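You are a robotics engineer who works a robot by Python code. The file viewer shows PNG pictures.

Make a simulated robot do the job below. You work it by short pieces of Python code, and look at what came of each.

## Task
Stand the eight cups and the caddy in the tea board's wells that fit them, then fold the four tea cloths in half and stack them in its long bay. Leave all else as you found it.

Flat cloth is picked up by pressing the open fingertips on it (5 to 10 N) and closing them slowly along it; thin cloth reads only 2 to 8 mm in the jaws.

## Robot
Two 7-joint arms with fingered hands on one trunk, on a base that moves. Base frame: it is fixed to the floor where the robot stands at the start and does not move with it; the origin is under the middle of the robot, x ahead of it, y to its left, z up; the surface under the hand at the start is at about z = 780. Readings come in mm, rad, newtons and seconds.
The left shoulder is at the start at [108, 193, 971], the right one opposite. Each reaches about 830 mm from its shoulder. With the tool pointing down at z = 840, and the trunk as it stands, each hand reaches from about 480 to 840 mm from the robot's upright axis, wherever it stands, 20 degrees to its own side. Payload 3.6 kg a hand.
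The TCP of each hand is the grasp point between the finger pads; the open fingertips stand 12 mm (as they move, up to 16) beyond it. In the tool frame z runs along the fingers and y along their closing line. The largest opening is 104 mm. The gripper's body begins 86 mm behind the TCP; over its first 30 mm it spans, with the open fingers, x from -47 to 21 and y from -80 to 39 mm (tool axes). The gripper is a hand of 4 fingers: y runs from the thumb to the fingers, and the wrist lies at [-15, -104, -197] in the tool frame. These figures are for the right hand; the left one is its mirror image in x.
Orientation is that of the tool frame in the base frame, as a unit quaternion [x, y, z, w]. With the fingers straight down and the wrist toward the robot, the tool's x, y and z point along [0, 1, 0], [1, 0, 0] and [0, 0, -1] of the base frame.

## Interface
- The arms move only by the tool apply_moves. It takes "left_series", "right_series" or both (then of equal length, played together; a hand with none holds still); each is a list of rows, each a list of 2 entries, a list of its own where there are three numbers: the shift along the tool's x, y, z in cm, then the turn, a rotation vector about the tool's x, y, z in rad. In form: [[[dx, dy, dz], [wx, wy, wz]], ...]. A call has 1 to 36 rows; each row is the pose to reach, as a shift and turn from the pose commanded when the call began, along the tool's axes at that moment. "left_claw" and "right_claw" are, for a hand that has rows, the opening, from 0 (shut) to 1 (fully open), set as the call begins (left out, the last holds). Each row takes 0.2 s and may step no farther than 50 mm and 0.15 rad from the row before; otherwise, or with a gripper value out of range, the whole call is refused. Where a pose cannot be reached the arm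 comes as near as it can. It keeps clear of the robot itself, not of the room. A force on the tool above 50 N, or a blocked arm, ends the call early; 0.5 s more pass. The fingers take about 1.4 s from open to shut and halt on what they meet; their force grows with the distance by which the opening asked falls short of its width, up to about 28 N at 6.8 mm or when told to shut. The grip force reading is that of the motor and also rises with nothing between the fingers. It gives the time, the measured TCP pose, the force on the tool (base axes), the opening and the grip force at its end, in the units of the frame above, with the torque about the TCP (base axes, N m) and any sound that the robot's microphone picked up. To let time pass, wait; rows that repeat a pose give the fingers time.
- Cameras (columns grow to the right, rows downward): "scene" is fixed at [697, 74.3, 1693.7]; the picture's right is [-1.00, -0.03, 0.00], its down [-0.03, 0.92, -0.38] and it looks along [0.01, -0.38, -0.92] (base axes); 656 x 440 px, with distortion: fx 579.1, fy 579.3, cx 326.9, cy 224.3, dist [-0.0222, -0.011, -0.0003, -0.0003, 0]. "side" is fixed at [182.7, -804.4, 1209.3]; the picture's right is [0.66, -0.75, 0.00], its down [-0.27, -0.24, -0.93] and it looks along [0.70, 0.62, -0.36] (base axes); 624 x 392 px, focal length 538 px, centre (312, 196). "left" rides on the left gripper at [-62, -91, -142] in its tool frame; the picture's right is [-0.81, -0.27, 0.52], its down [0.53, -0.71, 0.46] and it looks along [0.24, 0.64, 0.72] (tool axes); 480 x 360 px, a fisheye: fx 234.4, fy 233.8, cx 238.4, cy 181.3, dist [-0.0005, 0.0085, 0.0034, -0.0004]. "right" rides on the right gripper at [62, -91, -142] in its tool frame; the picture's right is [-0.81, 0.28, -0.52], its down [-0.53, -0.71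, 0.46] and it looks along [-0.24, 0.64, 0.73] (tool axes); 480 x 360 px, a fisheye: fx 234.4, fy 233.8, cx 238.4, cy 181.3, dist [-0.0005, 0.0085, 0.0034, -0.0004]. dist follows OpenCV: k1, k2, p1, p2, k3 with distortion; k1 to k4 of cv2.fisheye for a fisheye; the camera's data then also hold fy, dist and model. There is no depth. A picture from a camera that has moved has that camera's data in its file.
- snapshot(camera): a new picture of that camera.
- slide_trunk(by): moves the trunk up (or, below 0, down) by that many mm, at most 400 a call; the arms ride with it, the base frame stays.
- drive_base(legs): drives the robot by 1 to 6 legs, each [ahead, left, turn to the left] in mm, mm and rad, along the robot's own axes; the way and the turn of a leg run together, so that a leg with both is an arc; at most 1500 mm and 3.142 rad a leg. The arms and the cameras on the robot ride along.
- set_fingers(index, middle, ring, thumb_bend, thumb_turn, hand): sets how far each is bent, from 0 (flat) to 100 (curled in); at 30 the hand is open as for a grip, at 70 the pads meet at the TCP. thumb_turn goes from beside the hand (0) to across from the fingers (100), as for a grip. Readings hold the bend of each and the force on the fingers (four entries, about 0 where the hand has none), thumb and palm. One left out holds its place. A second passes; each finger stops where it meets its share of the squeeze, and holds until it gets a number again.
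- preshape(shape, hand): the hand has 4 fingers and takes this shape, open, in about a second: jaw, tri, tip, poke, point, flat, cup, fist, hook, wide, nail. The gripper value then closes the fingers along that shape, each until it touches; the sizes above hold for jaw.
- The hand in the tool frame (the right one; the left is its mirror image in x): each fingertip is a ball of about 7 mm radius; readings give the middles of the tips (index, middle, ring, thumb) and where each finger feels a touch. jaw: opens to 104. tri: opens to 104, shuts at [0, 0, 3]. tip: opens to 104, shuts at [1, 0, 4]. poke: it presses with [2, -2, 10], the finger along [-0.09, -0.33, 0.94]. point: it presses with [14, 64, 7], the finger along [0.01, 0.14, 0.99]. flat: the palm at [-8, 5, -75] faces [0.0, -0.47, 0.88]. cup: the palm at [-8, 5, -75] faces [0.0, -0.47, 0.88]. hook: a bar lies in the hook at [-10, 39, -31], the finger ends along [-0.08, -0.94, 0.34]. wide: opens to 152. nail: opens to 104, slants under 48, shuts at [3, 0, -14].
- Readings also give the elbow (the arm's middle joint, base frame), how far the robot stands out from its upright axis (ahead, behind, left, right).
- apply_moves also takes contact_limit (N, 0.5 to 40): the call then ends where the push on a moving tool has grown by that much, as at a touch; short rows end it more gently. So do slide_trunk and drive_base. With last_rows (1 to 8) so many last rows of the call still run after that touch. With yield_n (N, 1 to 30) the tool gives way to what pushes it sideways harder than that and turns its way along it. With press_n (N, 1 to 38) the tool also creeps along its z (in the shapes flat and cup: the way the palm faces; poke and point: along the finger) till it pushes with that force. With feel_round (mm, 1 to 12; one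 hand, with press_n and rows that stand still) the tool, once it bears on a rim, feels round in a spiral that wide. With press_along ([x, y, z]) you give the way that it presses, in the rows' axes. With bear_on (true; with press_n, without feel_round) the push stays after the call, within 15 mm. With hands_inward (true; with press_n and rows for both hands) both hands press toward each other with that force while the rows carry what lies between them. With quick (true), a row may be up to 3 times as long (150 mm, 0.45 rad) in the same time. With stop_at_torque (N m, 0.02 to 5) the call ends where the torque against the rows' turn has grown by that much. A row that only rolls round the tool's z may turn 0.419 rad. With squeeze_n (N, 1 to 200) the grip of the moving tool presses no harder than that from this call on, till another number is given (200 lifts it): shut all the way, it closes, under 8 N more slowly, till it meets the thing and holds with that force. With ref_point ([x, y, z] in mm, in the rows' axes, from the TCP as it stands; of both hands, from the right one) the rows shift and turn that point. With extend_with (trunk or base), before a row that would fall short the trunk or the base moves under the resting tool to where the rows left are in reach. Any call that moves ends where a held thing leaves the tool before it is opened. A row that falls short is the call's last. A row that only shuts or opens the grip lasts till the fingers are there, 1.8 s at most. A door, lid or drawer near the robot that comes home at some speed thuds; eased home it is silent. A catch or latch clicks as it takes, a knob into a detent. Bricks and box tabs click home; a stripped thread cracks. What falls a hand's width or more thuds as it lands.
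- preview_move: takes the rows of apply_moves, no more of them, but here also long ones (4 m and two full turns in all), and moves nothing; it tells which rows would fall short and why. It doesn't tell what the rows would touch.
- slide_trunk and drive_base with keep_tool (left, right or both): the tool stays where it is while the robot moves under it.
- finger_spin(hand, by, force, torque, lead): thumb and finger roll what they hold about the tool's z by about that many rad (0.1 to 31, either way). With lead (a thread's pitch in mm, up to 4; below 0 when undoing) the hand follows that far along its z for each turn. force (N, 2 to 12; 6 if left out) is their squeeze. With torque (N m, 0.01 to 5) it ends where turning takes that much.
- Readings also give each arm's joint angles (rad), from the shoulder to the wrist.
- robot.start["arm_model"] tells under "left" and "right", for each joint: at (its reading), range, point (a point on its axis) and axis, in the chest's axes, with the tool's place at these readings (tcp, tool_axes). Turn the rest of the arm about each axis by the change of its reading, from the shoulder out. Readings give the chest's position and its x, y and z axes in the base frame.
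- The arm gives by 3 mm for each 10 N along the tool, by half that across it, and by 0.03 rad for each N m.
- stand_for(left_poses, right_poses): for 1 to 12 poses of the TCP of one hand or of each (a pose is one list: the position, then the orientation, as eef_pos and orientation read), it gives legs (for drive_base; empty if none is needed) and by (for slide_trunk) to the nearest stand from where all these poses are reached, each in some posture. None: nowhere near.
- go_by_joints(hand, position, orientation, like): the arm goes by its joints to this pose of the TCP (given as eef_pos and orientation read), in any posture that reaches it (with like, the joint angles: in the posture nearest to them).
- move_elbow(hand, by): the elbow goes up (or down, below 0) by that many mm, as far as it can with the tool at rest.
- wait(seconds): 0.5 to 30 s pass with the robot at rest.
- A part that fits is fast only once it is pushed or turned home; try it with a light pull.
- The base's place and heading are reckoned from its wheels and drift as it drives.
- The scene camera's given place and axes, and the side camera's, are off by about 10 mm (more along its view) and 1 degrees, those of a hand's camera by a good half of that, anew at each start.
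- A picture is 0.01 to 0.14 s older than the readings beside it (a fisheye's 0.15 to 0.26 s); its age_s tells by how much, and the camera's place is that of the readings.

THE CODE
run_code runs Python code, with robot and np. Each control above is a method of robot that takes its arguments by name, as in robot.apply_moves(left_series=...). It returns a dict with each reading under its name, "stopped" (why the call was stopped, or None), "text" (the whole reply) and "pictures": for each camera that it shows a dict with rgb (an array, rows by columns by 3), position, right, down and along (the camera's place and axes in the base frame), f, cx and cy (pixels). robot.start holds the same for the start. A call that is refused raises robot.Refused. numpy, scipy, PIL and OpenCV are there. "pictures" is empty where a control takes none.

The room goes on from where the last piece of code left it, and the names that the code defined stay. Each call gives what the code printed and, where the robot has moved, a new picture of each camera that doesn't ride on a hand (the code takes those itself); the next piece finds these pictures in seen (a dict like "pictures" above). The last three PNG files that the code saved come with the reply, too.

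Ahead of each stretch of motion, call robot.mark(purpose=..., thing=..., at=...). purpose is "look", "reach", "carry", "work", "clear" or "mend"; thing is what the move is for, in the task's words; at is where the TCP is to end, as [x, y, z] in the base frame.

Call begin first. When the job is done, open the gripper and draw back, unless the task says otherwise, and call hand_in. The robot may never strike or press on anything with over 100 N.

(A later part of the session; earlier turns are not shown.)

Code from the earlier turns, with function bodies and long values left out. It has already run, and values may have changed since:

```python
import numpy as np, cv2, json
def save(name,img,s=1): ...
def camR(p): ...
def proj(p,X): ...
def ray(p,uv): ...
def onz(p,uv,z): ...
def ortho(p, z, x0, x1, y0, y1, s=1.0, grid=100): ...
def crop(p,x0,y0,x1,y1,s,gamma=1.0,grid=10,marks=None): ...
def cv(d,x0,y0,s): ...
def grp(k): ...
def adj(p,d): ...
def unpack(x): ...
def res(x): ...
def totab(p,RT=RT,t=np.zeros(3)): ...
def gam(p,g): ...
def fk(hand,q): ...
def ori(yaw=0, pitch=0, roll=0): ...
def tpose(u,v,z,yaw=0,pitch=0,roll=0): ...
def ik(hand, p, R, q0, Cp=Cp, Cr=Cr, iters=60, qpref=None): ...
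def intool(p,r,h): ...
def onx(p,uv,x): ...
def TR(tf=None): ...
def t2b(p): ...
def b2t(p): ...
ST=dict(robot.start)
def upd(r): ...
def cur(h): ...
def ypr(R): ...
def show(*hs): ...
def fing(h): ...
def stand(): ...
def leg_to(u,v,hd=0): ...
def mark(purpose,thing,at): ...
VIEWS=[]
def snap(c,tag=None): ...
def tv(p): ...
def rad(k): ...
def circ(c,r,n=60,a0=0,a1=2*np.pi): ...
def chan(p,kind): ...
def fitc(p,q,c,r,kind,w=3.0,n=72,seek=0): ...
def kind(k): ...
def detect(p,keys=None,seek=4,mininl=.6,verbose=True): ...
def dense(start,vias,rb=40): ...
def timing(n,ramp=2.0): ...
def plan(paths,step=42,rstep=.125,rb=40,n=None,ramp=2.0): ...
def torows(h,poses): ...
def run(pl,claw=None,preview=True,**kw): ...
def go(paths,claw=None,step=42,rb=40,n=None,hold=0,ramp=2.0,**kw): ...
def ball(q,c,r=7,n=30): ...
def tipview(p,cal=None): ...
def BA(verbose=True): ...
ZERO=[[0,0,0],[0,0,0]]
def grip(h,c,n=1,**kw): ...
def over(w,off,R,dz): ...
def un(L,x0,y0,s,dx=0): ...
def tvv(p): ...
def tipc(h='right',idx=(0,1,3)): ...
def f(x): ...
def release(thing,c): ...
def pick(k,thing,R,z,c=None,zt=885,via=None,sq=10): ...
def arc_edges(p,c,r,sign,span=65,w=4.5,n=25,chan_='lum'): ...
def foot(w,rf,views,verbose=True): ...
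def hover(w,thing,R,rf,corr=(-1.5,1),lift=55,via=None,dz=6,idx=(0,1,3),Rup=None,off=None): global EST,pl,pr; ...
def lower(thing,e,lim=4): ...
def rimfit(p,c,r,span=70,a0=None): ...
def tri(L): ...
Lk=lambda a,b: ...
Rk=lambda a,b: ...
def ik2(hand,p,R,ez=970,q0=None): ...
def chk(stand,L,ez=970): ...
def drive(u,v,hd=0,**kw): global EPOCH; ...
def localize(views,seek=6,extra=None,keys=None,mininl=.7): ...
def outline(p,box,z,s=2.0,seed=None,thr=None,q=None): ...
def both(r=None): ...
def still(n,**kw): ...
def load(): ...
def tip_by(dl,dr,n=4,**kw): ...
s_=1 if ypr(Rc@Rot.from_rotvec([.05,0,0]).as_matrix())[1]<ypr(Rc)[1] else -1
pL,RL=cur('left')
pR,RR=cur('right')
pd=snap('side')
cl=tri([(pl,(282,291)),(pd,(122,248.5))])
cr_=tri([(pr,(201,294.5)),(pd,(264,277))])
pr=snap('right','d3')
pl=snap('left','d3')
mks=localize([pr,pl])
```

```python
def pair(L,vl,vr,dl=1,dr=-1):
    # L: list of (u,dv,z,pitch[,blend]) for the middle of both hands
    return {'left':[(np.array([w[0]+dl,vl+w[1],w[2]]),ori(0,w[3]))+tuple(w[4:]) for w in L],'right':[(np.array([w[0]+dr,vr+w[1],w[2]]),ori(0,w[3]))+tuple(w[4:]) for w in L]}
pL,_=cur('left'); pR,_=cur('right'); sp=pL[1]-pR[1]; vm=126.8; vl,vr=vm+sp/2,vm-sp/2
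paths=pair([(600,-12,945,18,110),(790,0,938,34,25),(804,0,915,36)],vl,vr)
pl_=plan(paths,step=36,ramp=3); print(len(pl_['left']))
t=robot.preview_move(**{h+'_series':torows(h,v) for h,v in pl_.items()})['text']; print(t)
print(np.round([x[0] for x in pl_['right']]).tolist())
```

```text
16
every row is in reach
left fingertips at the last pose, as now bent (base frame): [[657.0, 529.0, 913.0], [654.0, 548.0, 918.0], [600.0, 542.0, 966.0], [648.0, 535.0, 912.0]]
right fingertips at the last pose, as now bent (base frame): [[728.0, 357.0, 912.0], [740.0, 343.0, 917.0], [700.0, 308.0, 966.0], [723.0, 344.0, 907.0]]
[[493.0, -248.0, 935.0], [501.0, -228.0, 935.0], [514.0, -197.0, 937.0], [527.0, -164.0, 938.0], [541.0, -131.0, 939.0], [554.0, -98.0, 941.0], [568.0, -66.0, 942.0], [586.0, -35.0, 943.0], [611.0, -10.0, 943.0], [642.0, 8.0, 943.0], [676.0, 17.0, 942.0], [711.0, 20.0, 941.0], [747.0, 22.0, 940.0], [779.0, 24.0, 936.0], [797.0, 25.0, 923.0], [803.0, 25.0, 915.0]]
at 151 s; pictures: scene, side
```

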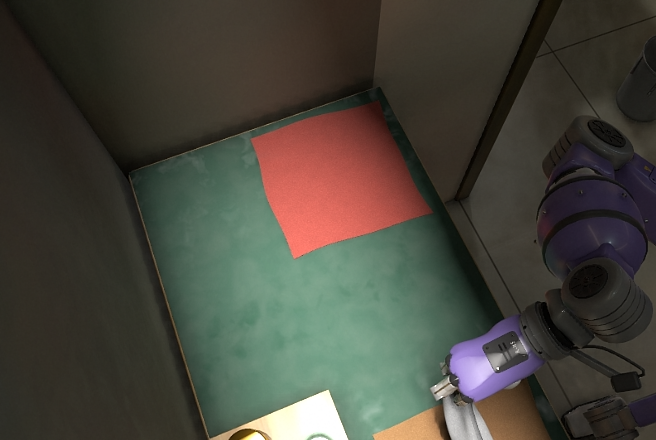

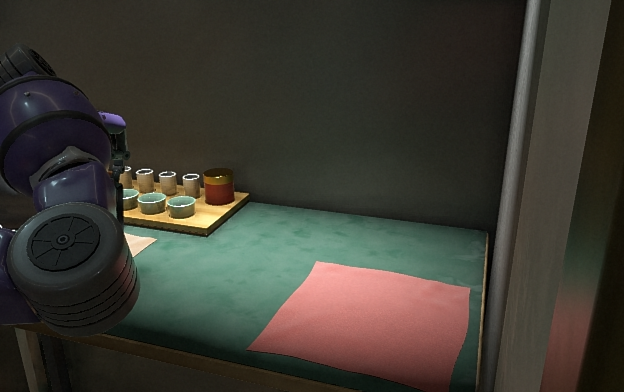

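```python
mark('carry','white tea cloth',pl_['right'][-1][0])
run(pl_); both()
pr=snap('right','far W'); pl=snap('left','far W')
BAY=np.array([[650,-23.5],[823,-24],[824.5,272.5],[653,272.5]])
def bayl(z): return np.vstack([np.linspace(np.r_[BAY[i],z],np.r_[BAY[(i+1)%4],z],30) for i in range(4)])
def look2(pl,pr,name='a.png',g=0.7,bay=True):
    save(name,np.hstack([crop(p,0,0,480,360,1.75,g,20,[proj(tv(p),bayl(809.4))] if bay else None) for p in (pl,pr)]))
look2(pl,pr)
```

```text
left t=154.7 [804.5 229.8 915. ] [ 0.2 35.9  0.1] F [-0.3 -0.1 -0.5] gap 0.0 grip 5.6 elbow [336. 345. 973.] q [ 2.21  0.57 -1.35  1.04  0.65 -0.64  0.83]
right t=154.7 [802.9  25.4 914.9] [-0.1 36.1  0.2] F [-0.3  0.7 -0.1] gap 0.8 grip 5.5 elbow [ 370. -157.  972.] q [ 2.2   0.   -1.27  0.75  0.32 -0.85  1.05]
left tri tips [[-9.4, 3.2, 3.6], [9.8, 10.3, 3.3], [24.8, -4.0, -66.4], [0.8, -3.6, 1.1]] bend [70.0, 69.0, 100.0, 70.0, 100.0] ff [0.0, 0.0, 0.1, 0.0, 0.0, 0.1] {}
right tri tips [[9.1, 1.2, 3.4], [-8.6, 8.1, 2.8], [-24.8, -4.0, -65.8], [-1.7, -10.1, 1.0]] bend [70.0, 70.0, 100.0, 68.0, 100.0] ff [0.0, 0.0, 0.0, 0.1, 0.0, 0.1] {'right_touch': [None, None, None, [0.0, -35.3, 3.8]]}
at 156 s; pictures: scene, side, a.png
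```

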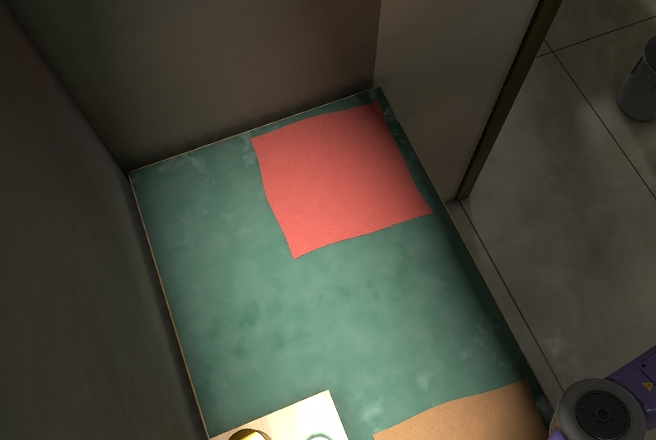

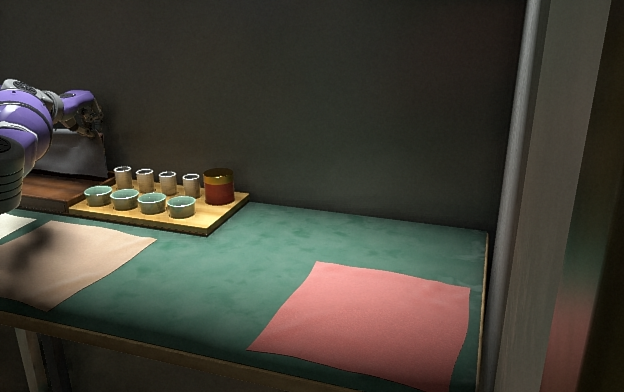

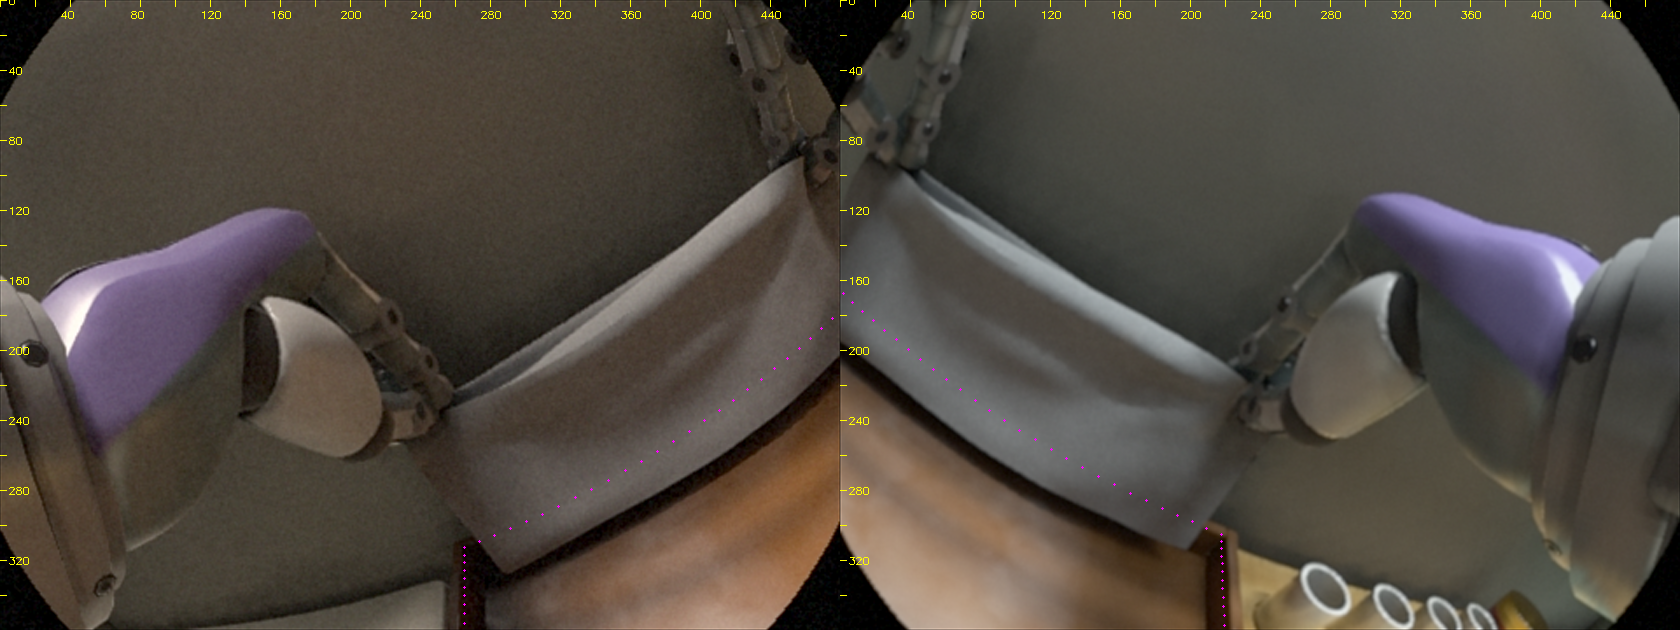

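```python
print(onz(tv(pl),[(291,327),(400,268)],802).round(0),onz(tv(pr),[(198,313),(100,262)],802).round(0))
paths=pair([(798,0,900,34,10),(782,0,892,32,15),(740,0,855,24,20),(702,0,820,14,12),(689,0,810,10)],vl,vr)
mark('carry','white tea cloth',paths['right'][-1][0])
go(paths,step=15,ramp=3); both()
pr=snap('right','low W'); pl=snap('left','low W'); look2(pl,pr)
save('b.png',np.hstack([ortho(gam(tv(p),0.7),790,620,850,-50,300,2.3,50) for p in (pl,pr)]))
```

```text
[[799. 248. 802.]
 [802. 135. 802.]] [[808.  -5. 802.]
 [809. 103. 802.]]
left t=159.2 [690.2 228.6 809.9] [-0.   9.8 -0.1] F [-0.1 -0.3  0.1] gap 0.0 grip 5.3 elbow [306. 392. 962.] q [ 2.17  0.74 -1.41  1.39  0.96 -1.03  0.77]
right t=159.2 [687.7  25.2 809.6] [ 0.1  9.8 -0.3] F [0.1 0.5 0.1] gap 0.8 grip 6.2 elbow [ 367. -207.  932.] q [ 2.08  0.16 -1.23  1.19  0.62 -1.31  0.98]
left tri tips [[-8.9, 1.7, 3.7], [9.8, 10.3, 3.3], [24.8, -4.0, -66.4], [0.8, -3.6, 1.1]] bend [70.0, 69.0, 100.0, 70.0, 100.0] ff [0.0, 0.0, 0.1, 0.0, 0.0, 0.0] {}
right tri tips [[9.1, 1.2, 3.4], [-8.6, 8.1, 2.8], [-24.8, -4.0, -65.8], [-1.7, -10.1, 1.0]] bend [70.0, 70.0, 100.0, 68.0, 100.0] ff [0.0, 0.1, 0.0, 0.0, 0.1, 0.0] {'right_touch': [None, None, None, [0.0, -35.3, 3.8]]}
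at 159 s; pictures: scene, side, a.png, b.png
```

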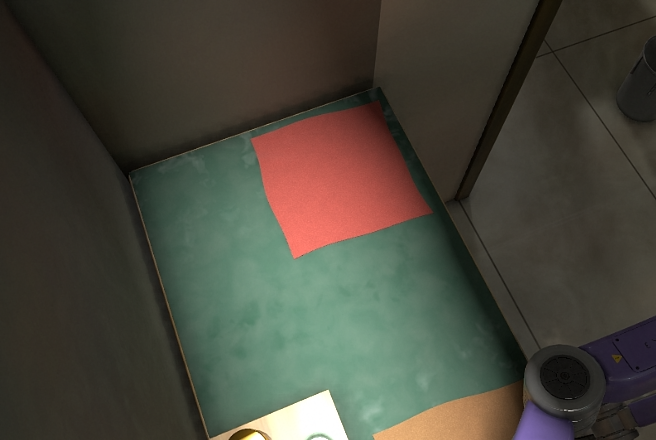

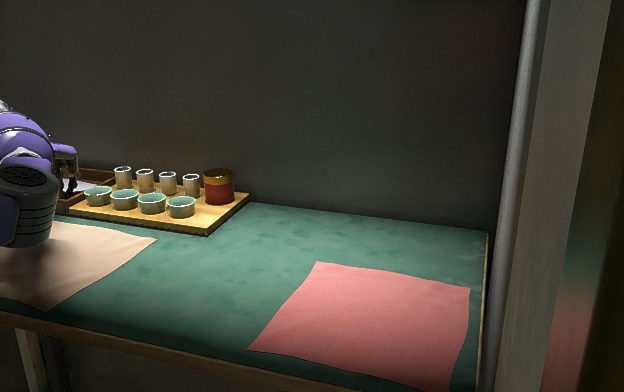

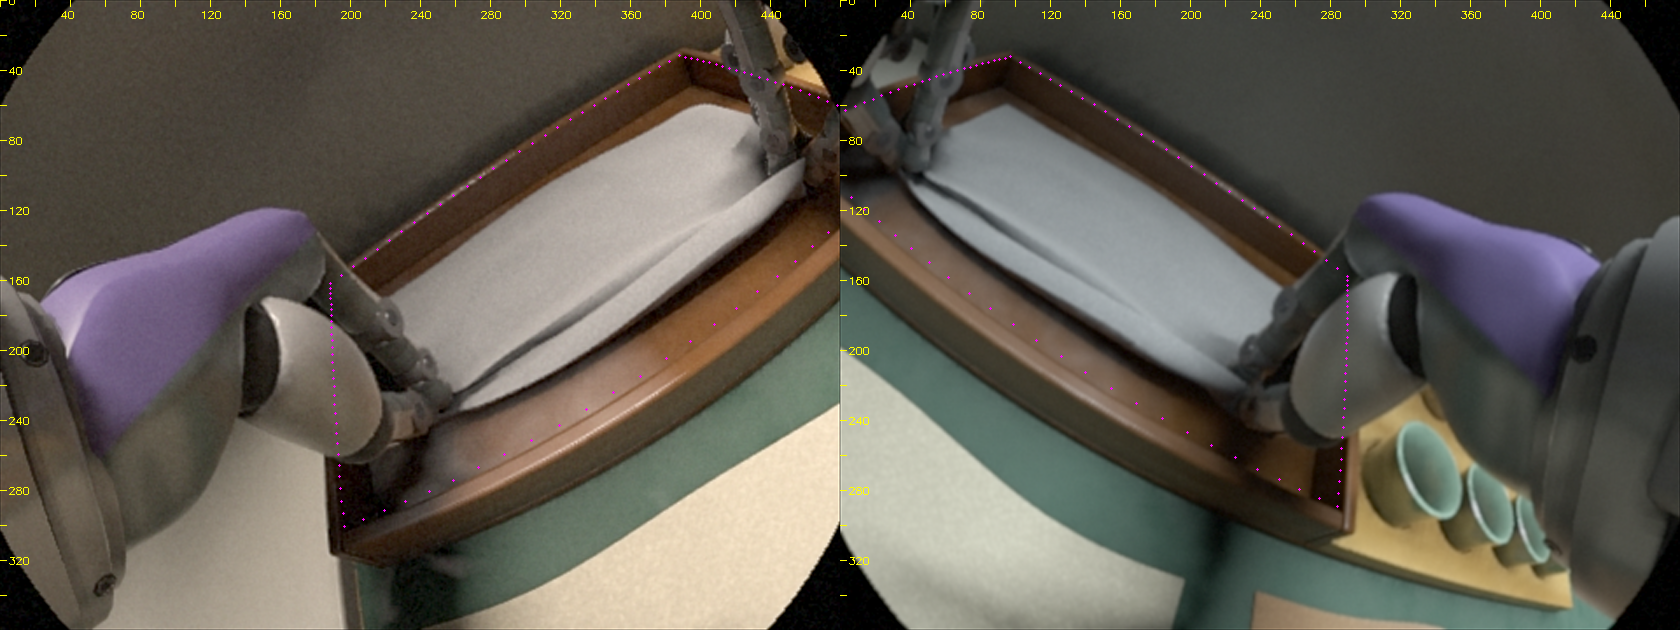

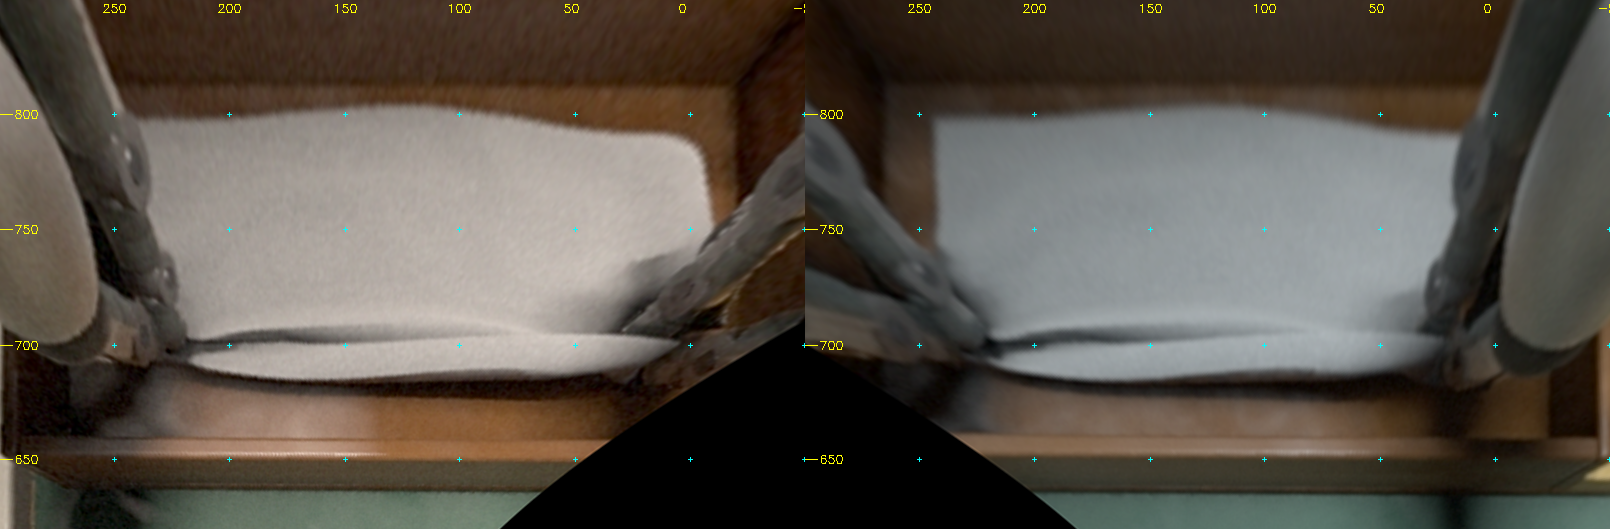

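```python
mark('clear','white tea cloth',[600,vr,885])
still(1,left_claw=0.24,right_claw=0.24); both()
go(pair([(690,0,862,6,30),(600,10,885,2)],vl,vr),step=30,ramp=3); show()
pr=snap('right','W laid'); pl=snap('left','W laid'); look2(pl,pr,bay=False)
save('b.png',np.hstack([ortho(gam(tv(p),0.7),790,620,850,-50,300,2.3,50) for p in (pl,pr)]))
```

```text
left t=160.4 [690.4 228.7 809.7] [-0.   9.8 -0.1] F [ 0.   0.  -0.5] gap 24.8 grip 0.0 elbow [306. 392. 962.] q [ 2.17  0.74 -1.41  1.39  0.96 -1.03  0.77]
right t=160.4 [687.8  25.  809.7] [ 0.1  9.7 -0.2] F [-0.1  0.1  0.2] gap 24.2 grip 0.0 elbow [ 368. -208.  932.] q [ 2.08  0.16 -1.23  1.19  0.62 -1.31  0.98]
left tri tips [[-8.2, 18.9, 4.1], [7.3, 18.5, 4.7], [25.2, -7.0, -55.8], [0.6, -20.6, 3.1]] bend [61.0, 61.0, 95.0, 61.0, 100.0] ff [0.0, 0.0, 0.0, 0.0, 0.0, 0.0] {}
right tri tips [[8.6, 19.8, 3.7], [-9.0, 19.7, 4.3], [-25.3, -7.8, -54.9], [-0.4, -21.5, 3.0]] bend [61.0, 60.0, 95.0, 61.0, 100.0] ff [0.0, 0.1, 0.0, 0.0, 0.0, 0.0] {'right_touch': [None, None, None, [0.0, -35.3, 3.8]]}
left t=162.3 [600.1 239.3 884.4] [0.1 2.4 0.1] F [ 0.2  0.2 -0.3] gap 24.8 grip 0.1 elbow [271. 430. 998.] q [ 2.31  0.91 -1.34  1.68  1.16 -1.34  0.78]
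right t=162.3 [598.4  35.1 885. ] [ 0.1  2.3 -0. ] F [0.2 0.2 0. ] gap 24.2 grip 0.1 elbow [ 369. -222.  972.] q [ 2.19  0.21 -1.16  1.47  0.82 -1.67  1.06]
at 162 s; pictures: scene, side, a.png, b.png
```

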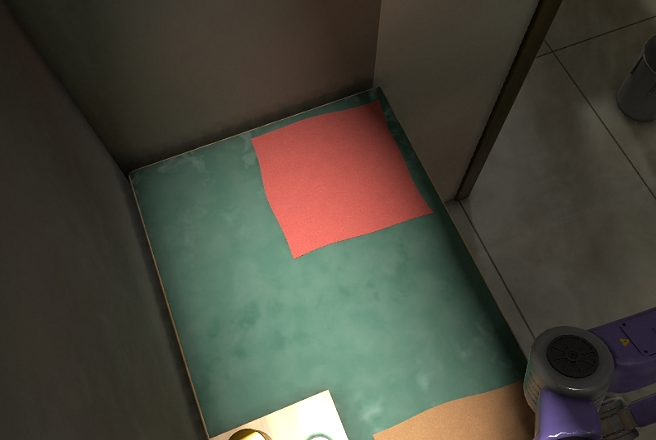

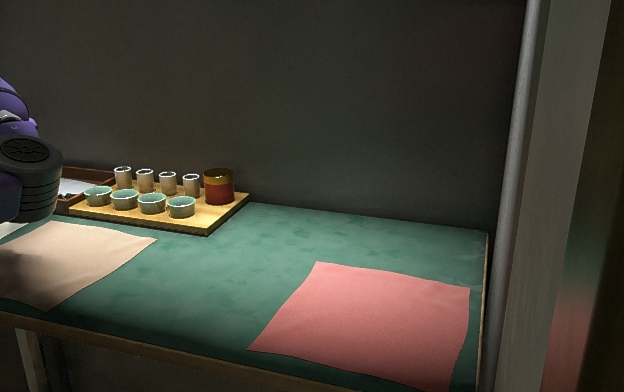

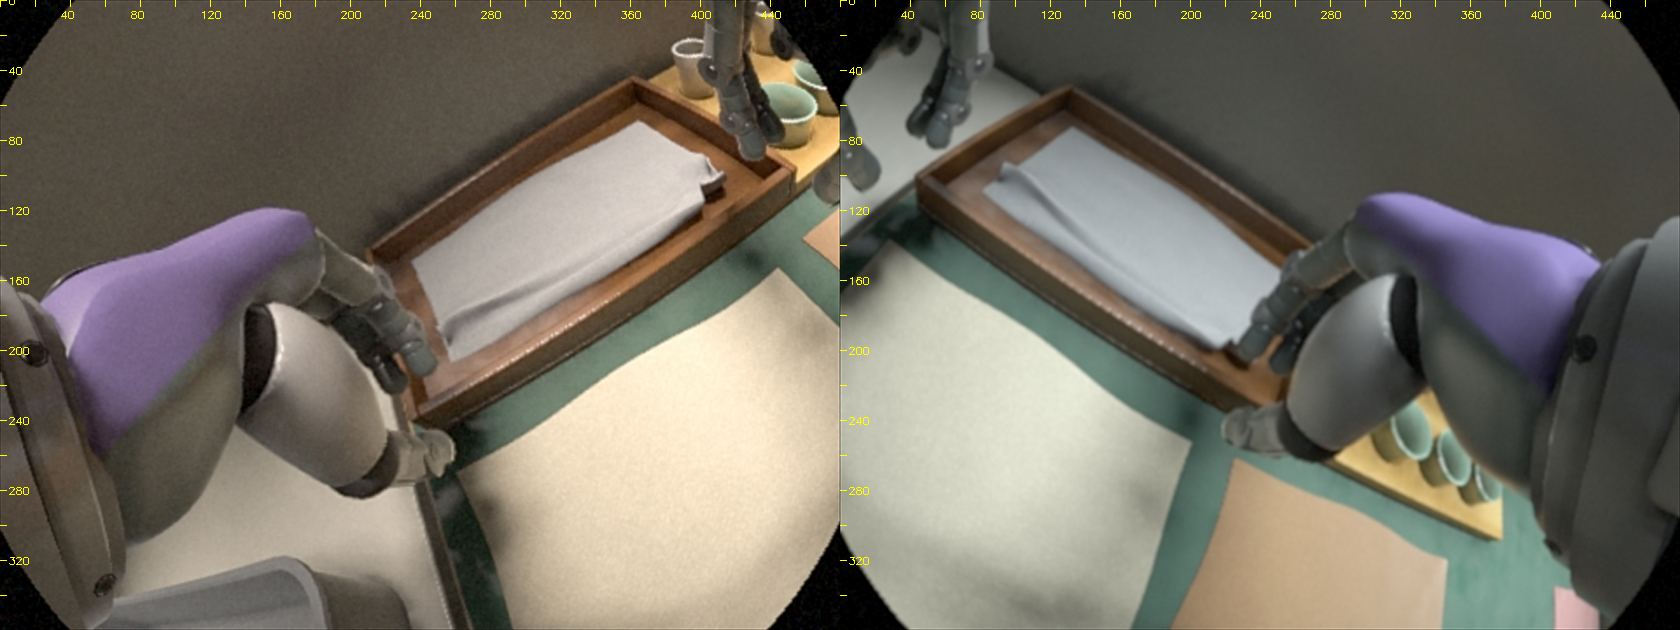

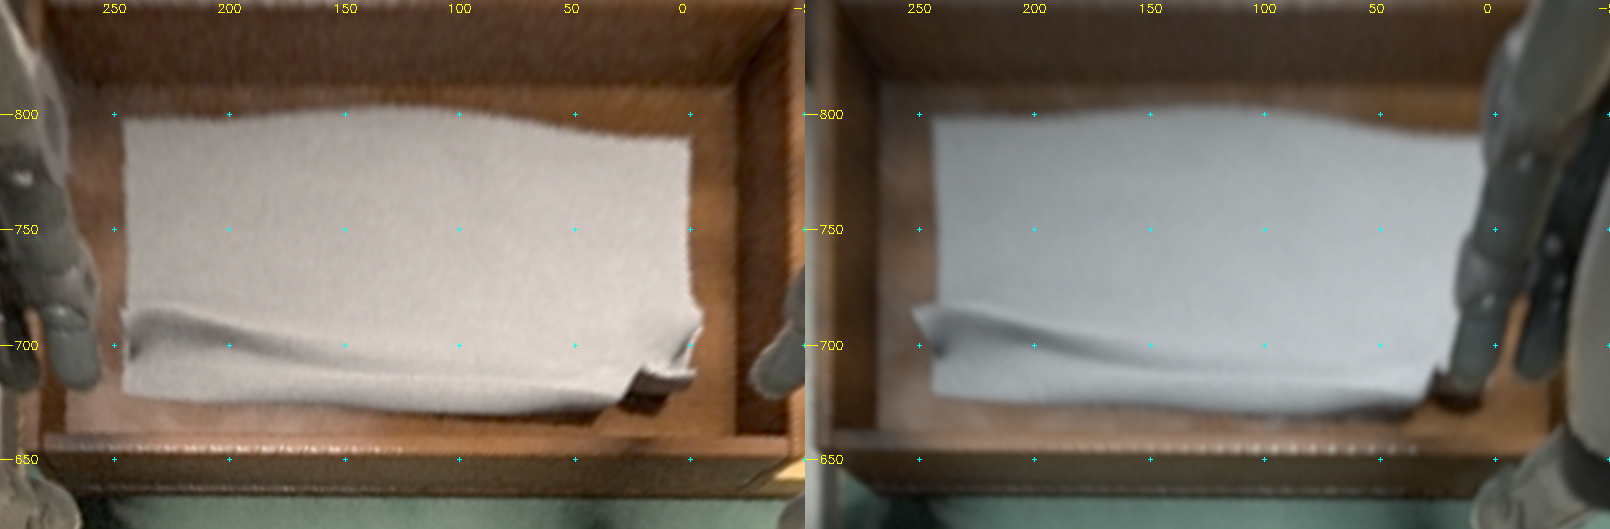

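```python
pr=snap('right','W laid2'); pl=snap('left','W laid2')
save('a.png',np.hstack([crop(pl,340,55,440,135,8,0.9,10),crop(pr,65,60,165,140,8,0.9,10)]))
save('b.png',np.hstack([crop(pl,220,135,320,215,8,0.9,10),crop(snap('side'),40,160,140,240,8,0.8,10)]))
pc=[p for p in VIEWS if p['tag']=='d2' and p['cam']=='left'][0]
save('c.png',np.hstack([ortho(gam(tv(p),1.0),780,330,640,-10,310,1.7,50) for p in (pc,pl,pr)]))
```

```text
at 162 s; pictures: a.png, b.png, c.png
```

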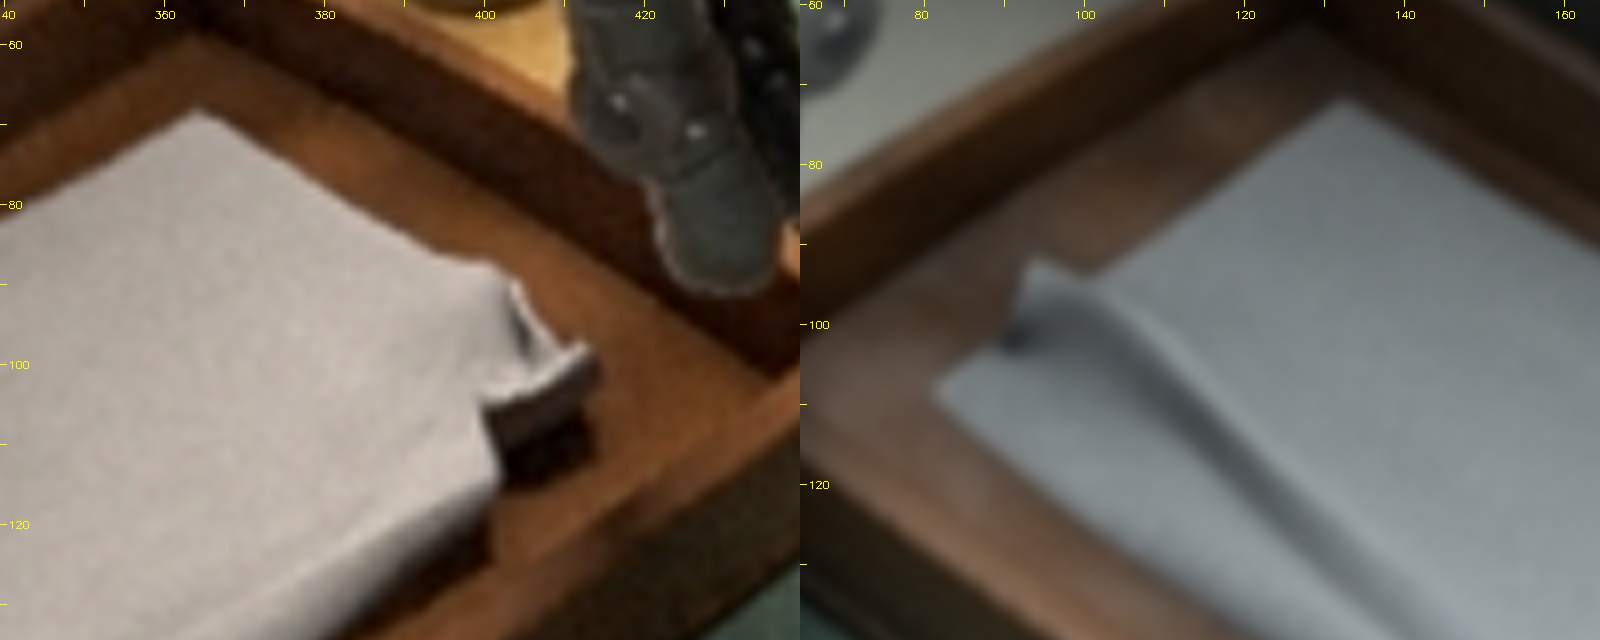

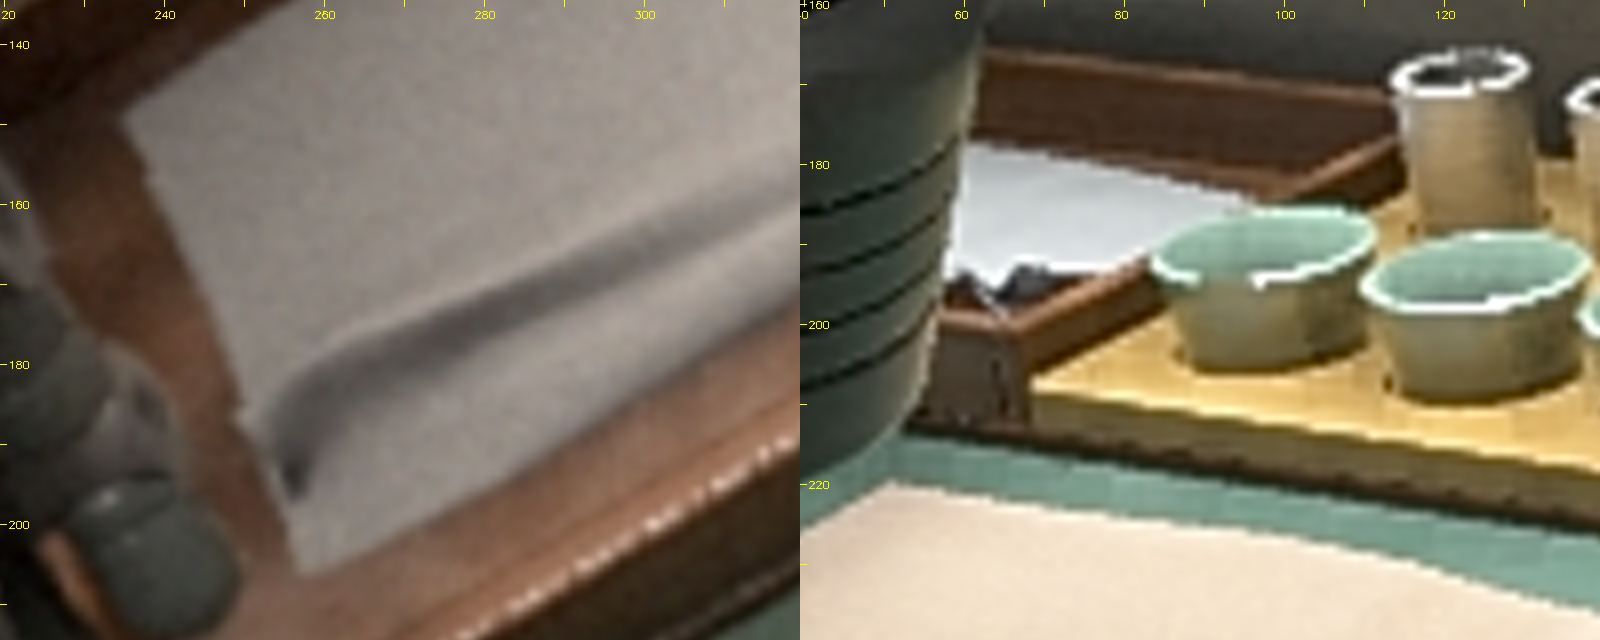

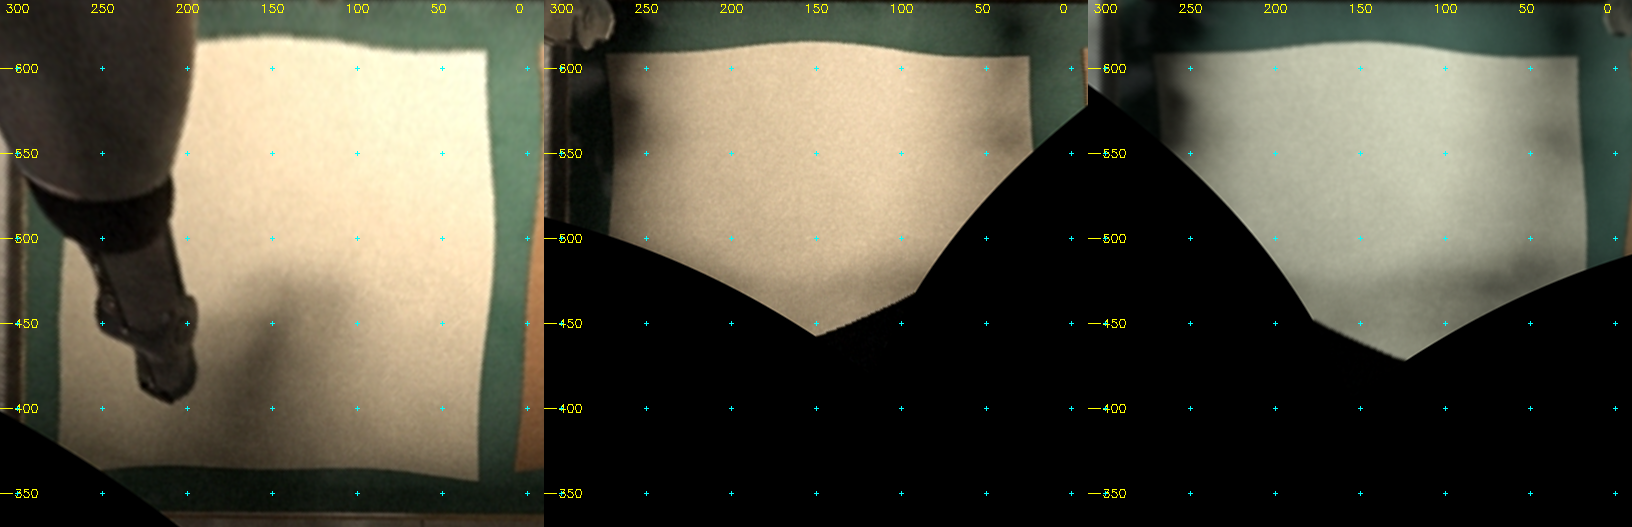

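```python
def cop(h):
    Rt,_=TR(); F=Rt.T@np.array(ST[h+'_force']); T=Rt.T@np.array(ST[h+'_ft_torque']); return -1000*T[1]/max(F[2],.5)
def reach_cloth(thing,gl,gr,yaw=0,roll=0,up=45,c=0.42,via=None):
    gl=np.r_[gl,795.5]; gr=np.r_[gr,795.5]; Rw=ori(yaw,0.35,roll)
    mark('reach',thing,gr)
    go({'left':(via['left'] if via else [])+[(gl+[0,0,up],Rw),(gl,Rw)],'right':(via['right'] if via else [])+[(gr+[0,0,up],Rw),(gr,Rw)]},claw={'left':c,'right':c},rb=38,ramp=3,step=38,squeeze_n=14)
    mark('work',thing,gr-[0,0,3])
    still(4,press_n=9); show(); load()
reach_cloth('cream tea cloth',[486,250],[483.5,41],yaw=-0.7)
pr=snap('right','press Y'); pl=snap('left','press Y'); look2(pl,pr,bay=False,g=0.9)
```

```text
left t=165.4 [486.3 249.7 792.4] [-0.7  0.4  0. ] F [-0.3  0.1  9.7] gap 44.0 grip 0.0 elbow [192. 484. 970.] q [ 2.16  1.22 -1.43  2.18  1.03 -1.26  1.01]
right t=165.4 [483.8  41.1 792.6] [-0.9  0.4  0. ] F [ 0.3 -0.3  9.5] gap 43.7 grip 0.0 elbow [ 360. -256.  936.] q [ 2.1   0.32 -1.37  1.95  0.82 -1.76  1.49]
left F [-0.3  0.1  9.7] T [0.039 0.114 0.01 ] centre of push u,v (mm) [-12.   4.] [0.01, 0.16, 6.63]
right F [ 0.3 -0.3  9.5] T [-0.012  0.223 -0.02 ] centre of push u,v (mm) [-24.  -1.] [0.27, -0.06, 6.97]
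at 165 s; pictures: scene, side, a.png
```

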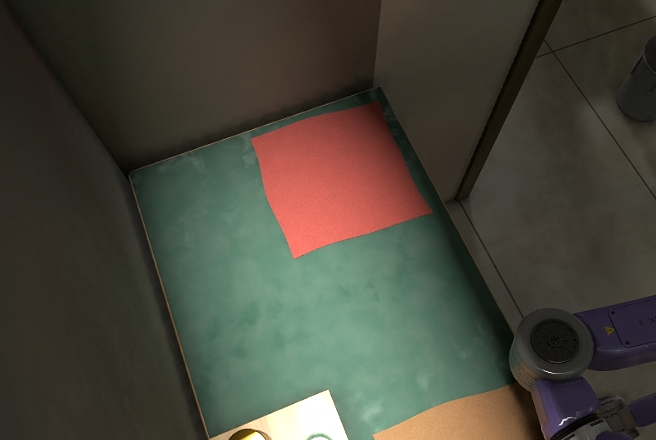

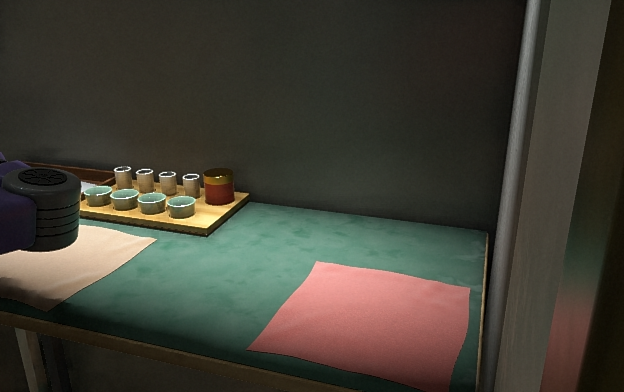

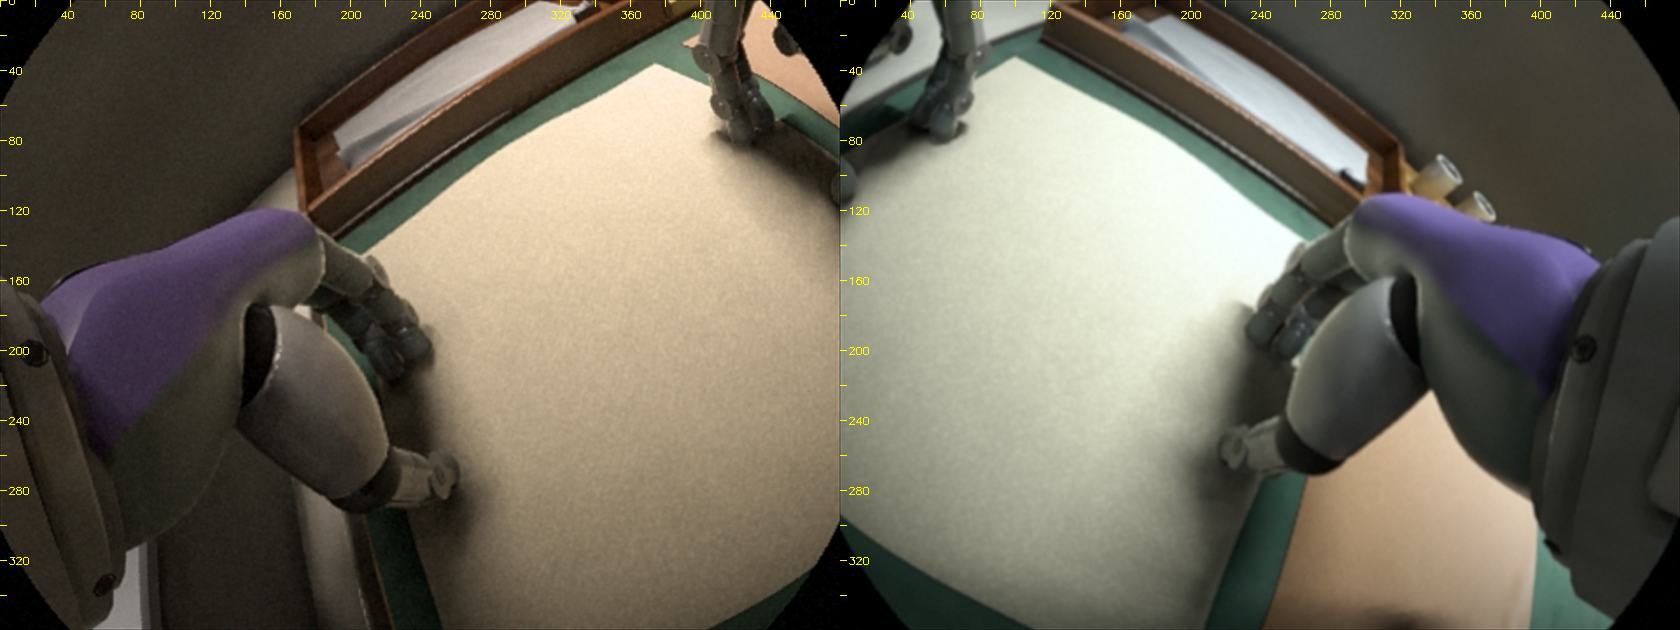

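```python
def pinch():
    d={h:float(np.clip((-12-cop(h))*0.03,-0.6,0.6)) for h in('left','right')}
    tip_by(s_*d['left'],s_*d['right'],n=7,press_n=8,claw={'left':0,'right':0},squeeze_n=14); both(); load()
def lookpinch(box):
    global pl,pr
    pr=snap('right','pinch'); pl=snap('left','pinch'); look2(pl,pr,bay=False,g=0.9)
    save('b.png',np.hstack([ortho(tv(p),780,*box,2.3,50) for p in (pl,pr)]))
pinch(); lookpinch((340,640,-10,310))
```

```text
left t=167.3 [487.4 250.4 793.3] [-0.6  0.7  0.2] F [ 4.  -0.4  6.2] gap 28.6 grip 13.9 elbow [191. 485. 970.] q [ 2.16  1.22 -1.42  2.18  1.03 -1.26  1.02]
right t=167.3 [485.5  41.6 791.1] [-1.   0.2  0. ] F [3.7 0.6 6.1] gap 19.2 grip 14.1 elbow [ 360. -256.  935.] q [ 2.09  0.32 -1.37  1.95  0.82 -1.75  1.49]
left tri tips [[-9.3, 11.0, 5.3], [8.7, 25.7, 3.6], [25.2, -7.0, -55.8], [-0.5, -27.3, 3.2]] bend [65.0, 55.0, 95.0, 55.0, 100.0] ff [0.0, 0.0, 0.0, 0.0, 0.1, 0.0] {}
right tri tips [[8.2, 8.7, 3.3], [-9.2, 13.0, 0.7], [-25.5, -6.7, -59.7], [1.5, -3.9, -1.5]] bend [70.0, 68.0, 98.0, 65.0, 100.0] ff [0.0, 0.0, 0.0, 0.0, 0.1, 0.0] {'right_touch': [None, None, None, [0.0, -35.3, 3.8]]}
left F [ 4.  -0.4  6.2] T [-0.001 -0.152  0.07 ] centre of push u,v (mm) [25. -0.] [0.8, -0.07, 7.87]
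right F [3.7 0.6 6.1] T [ 0.039 -0.061 -0.03 ] centre of push u,v (mm) [10.  6.] [2.47, 0.97, 6.83]
at 168 s; pictures: scene, side, a.png, b.png
```

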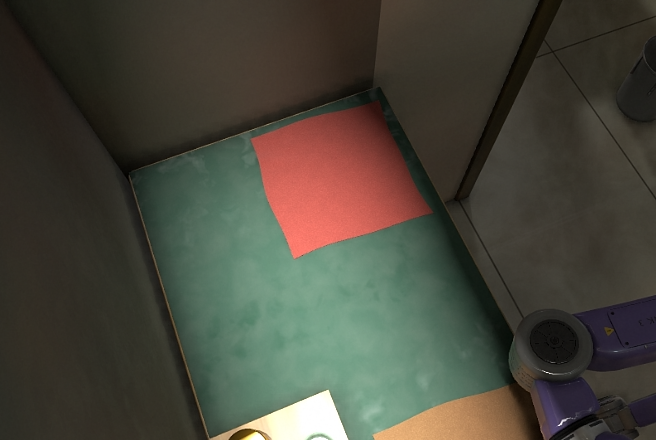

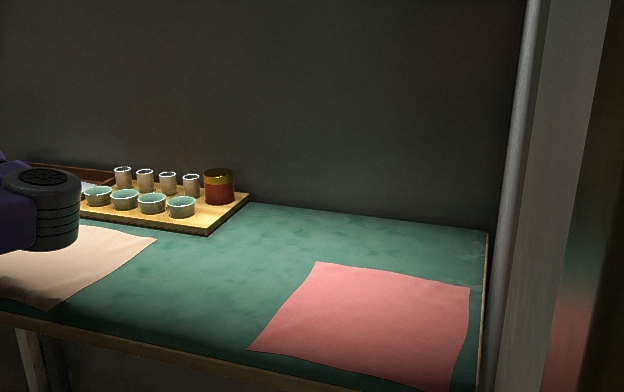

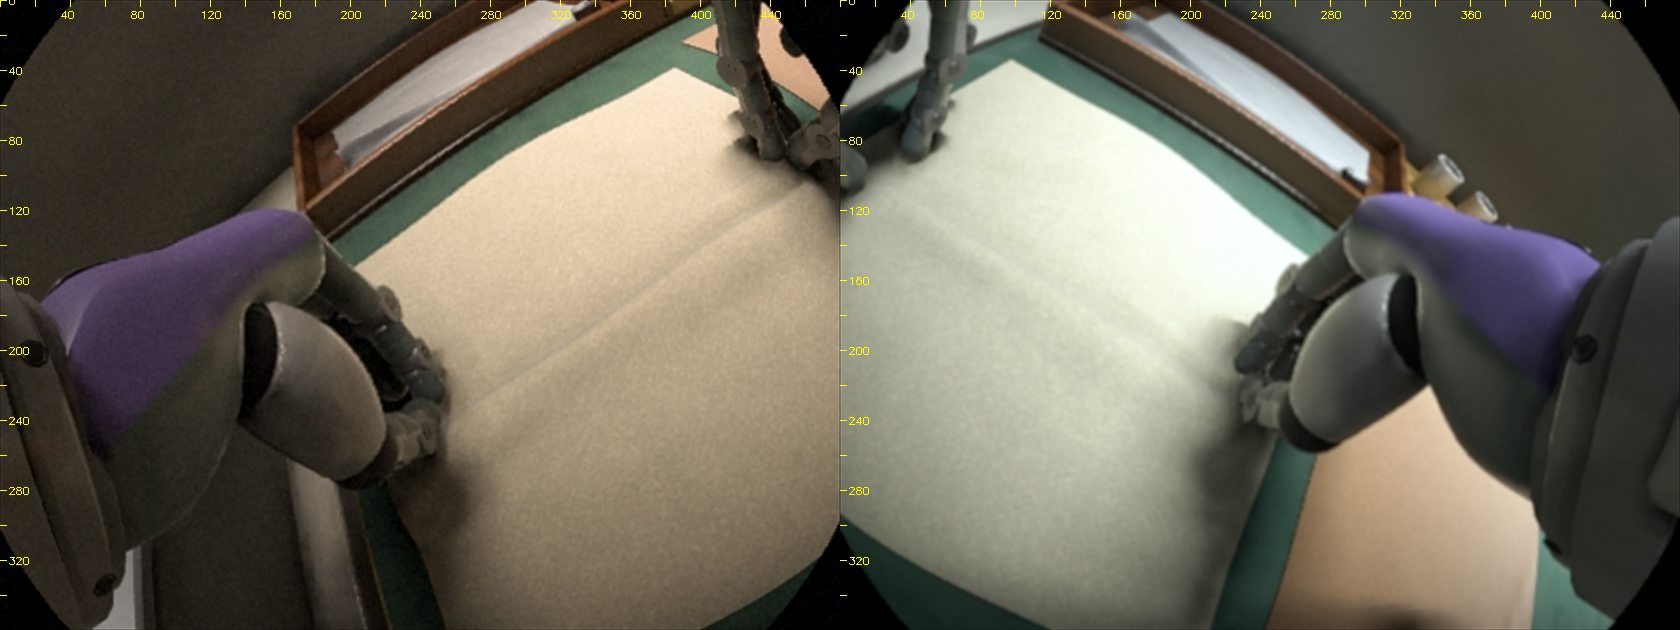

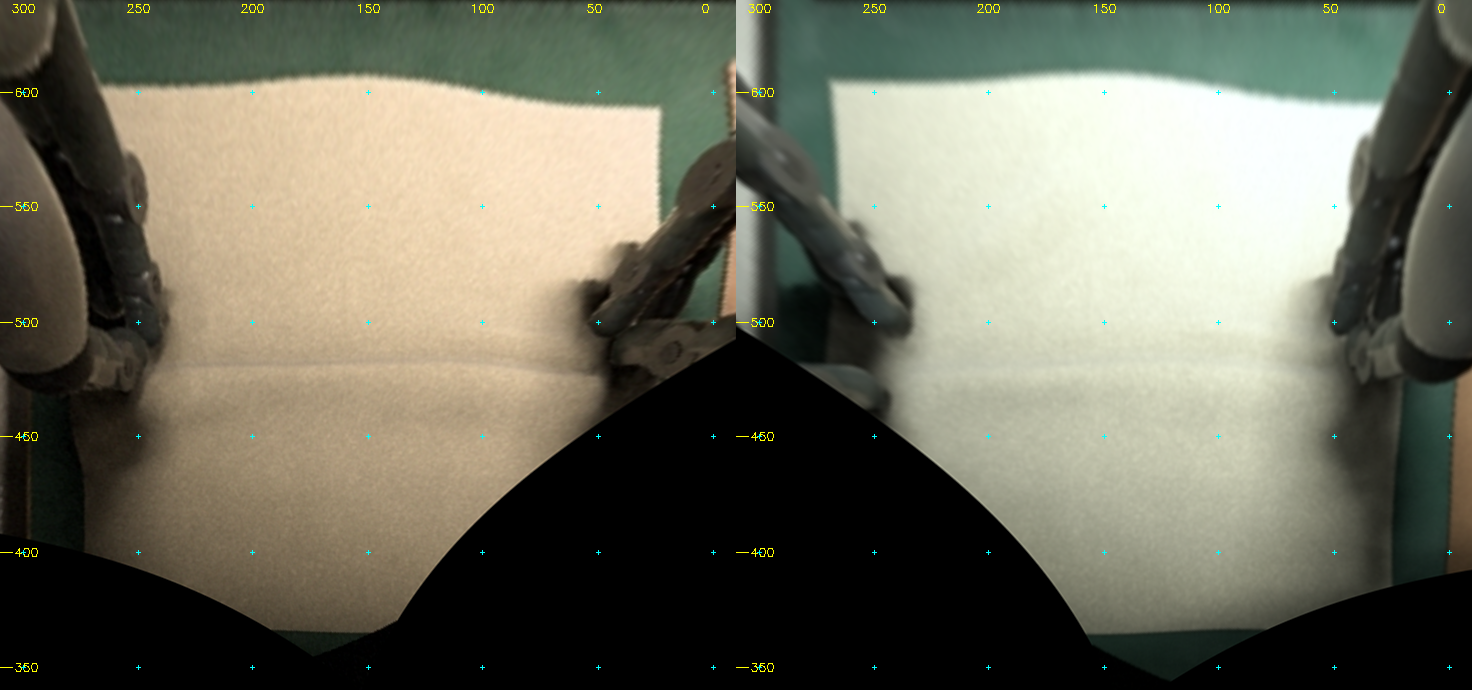

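```python
def repress(thing,tg,yaw=-0.7,c=0.58,pn=6.5,roll=0):
    Rw=ori(yaw,0.3,roll); pl_={}
    for h,g in tg.items():
        p,_=cur(h); g=np.r_[g,795.5]
        pl_[h]=[(p+[0,0,7],Rw),(p*.7+g*.3+[0,0,16],Rw),(p*.3+g*.7+[0,0,20],Rw),(g+[0,0,16],Rw),(g+[0,0,8],Rw),(g+[0,0,2],Rw),(g,Rw)]
    mark('mend',thing,g)
    run(pl_,claw={h:c for h in tg},squeeze_n=14)
    upd(robot.apply_moves(**{h+'_series':[ZERO]*4 for h in tg},press_n=pn)); both(); load()
repress('cream tea cloth',{'left':[483.5,249.5],'right':[480.5,42]})
lookpinch((340,640,-10,310))
```

```text
left t=172.1 [481.9 249.  792.7] [-1.1  0.2 -0.3] F [-0.2  0.1  7.6] gap 62.7 grip 6.9 elbow [191. 485. 969.] q [ 2.15  1.22 -1.41  2.19  1.04 -1.27  1.01]
right t=172.1 [478.4  41.9 792.4] [-0.5  0.4  0.2] F [-0.   0.2  6.7] gap 60.5 grip 0.0 elbow [ 360. -256.  933.] q [ 2.08  0.32 -1.36  1.97  0.82 -1.77  1.49]
left tri tips [[-7.7, 37.8, 2.7], [7.7, 36.9, 3.8], [25.6, -7.9, -54.8], [-0.2, -38.0, 3.8]] bend [47.0, 47.0, 95.0, 44.0, 100.0] ff [0.1, 0.1, 0.0, 0.0, 0.0, 0.1] {}
right tri tips [[7.8, 38.0, 3.8], [-9.4, 37.1, 3.8], [-24.6, -6.9, -55.0], [0.4, -38.5, 2.3]] bend [46.0, 47.0, 95.0, 47.0, 100.0] ff [0.0, 0.0, 0.0, 0.0, 0.0, 0.0] {'right_touch': [None, None, None, [0.0, -35.3, 3.8]]}
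left F [-0.2  0.1  7.6] T [0.106 0.019 0.06 ] centre of push u,v (mm) [-3. 14.] [-0.42, -0.04, 6.04]
right F [-0.   0.2  6.7] T [-0.014 -0.081 -0.01 ] centre of push u,v (mm) [12. -2.] [0.11, 0.21, 5.75]
at 172 s; pictures: scene, side, a.png, b.png
```

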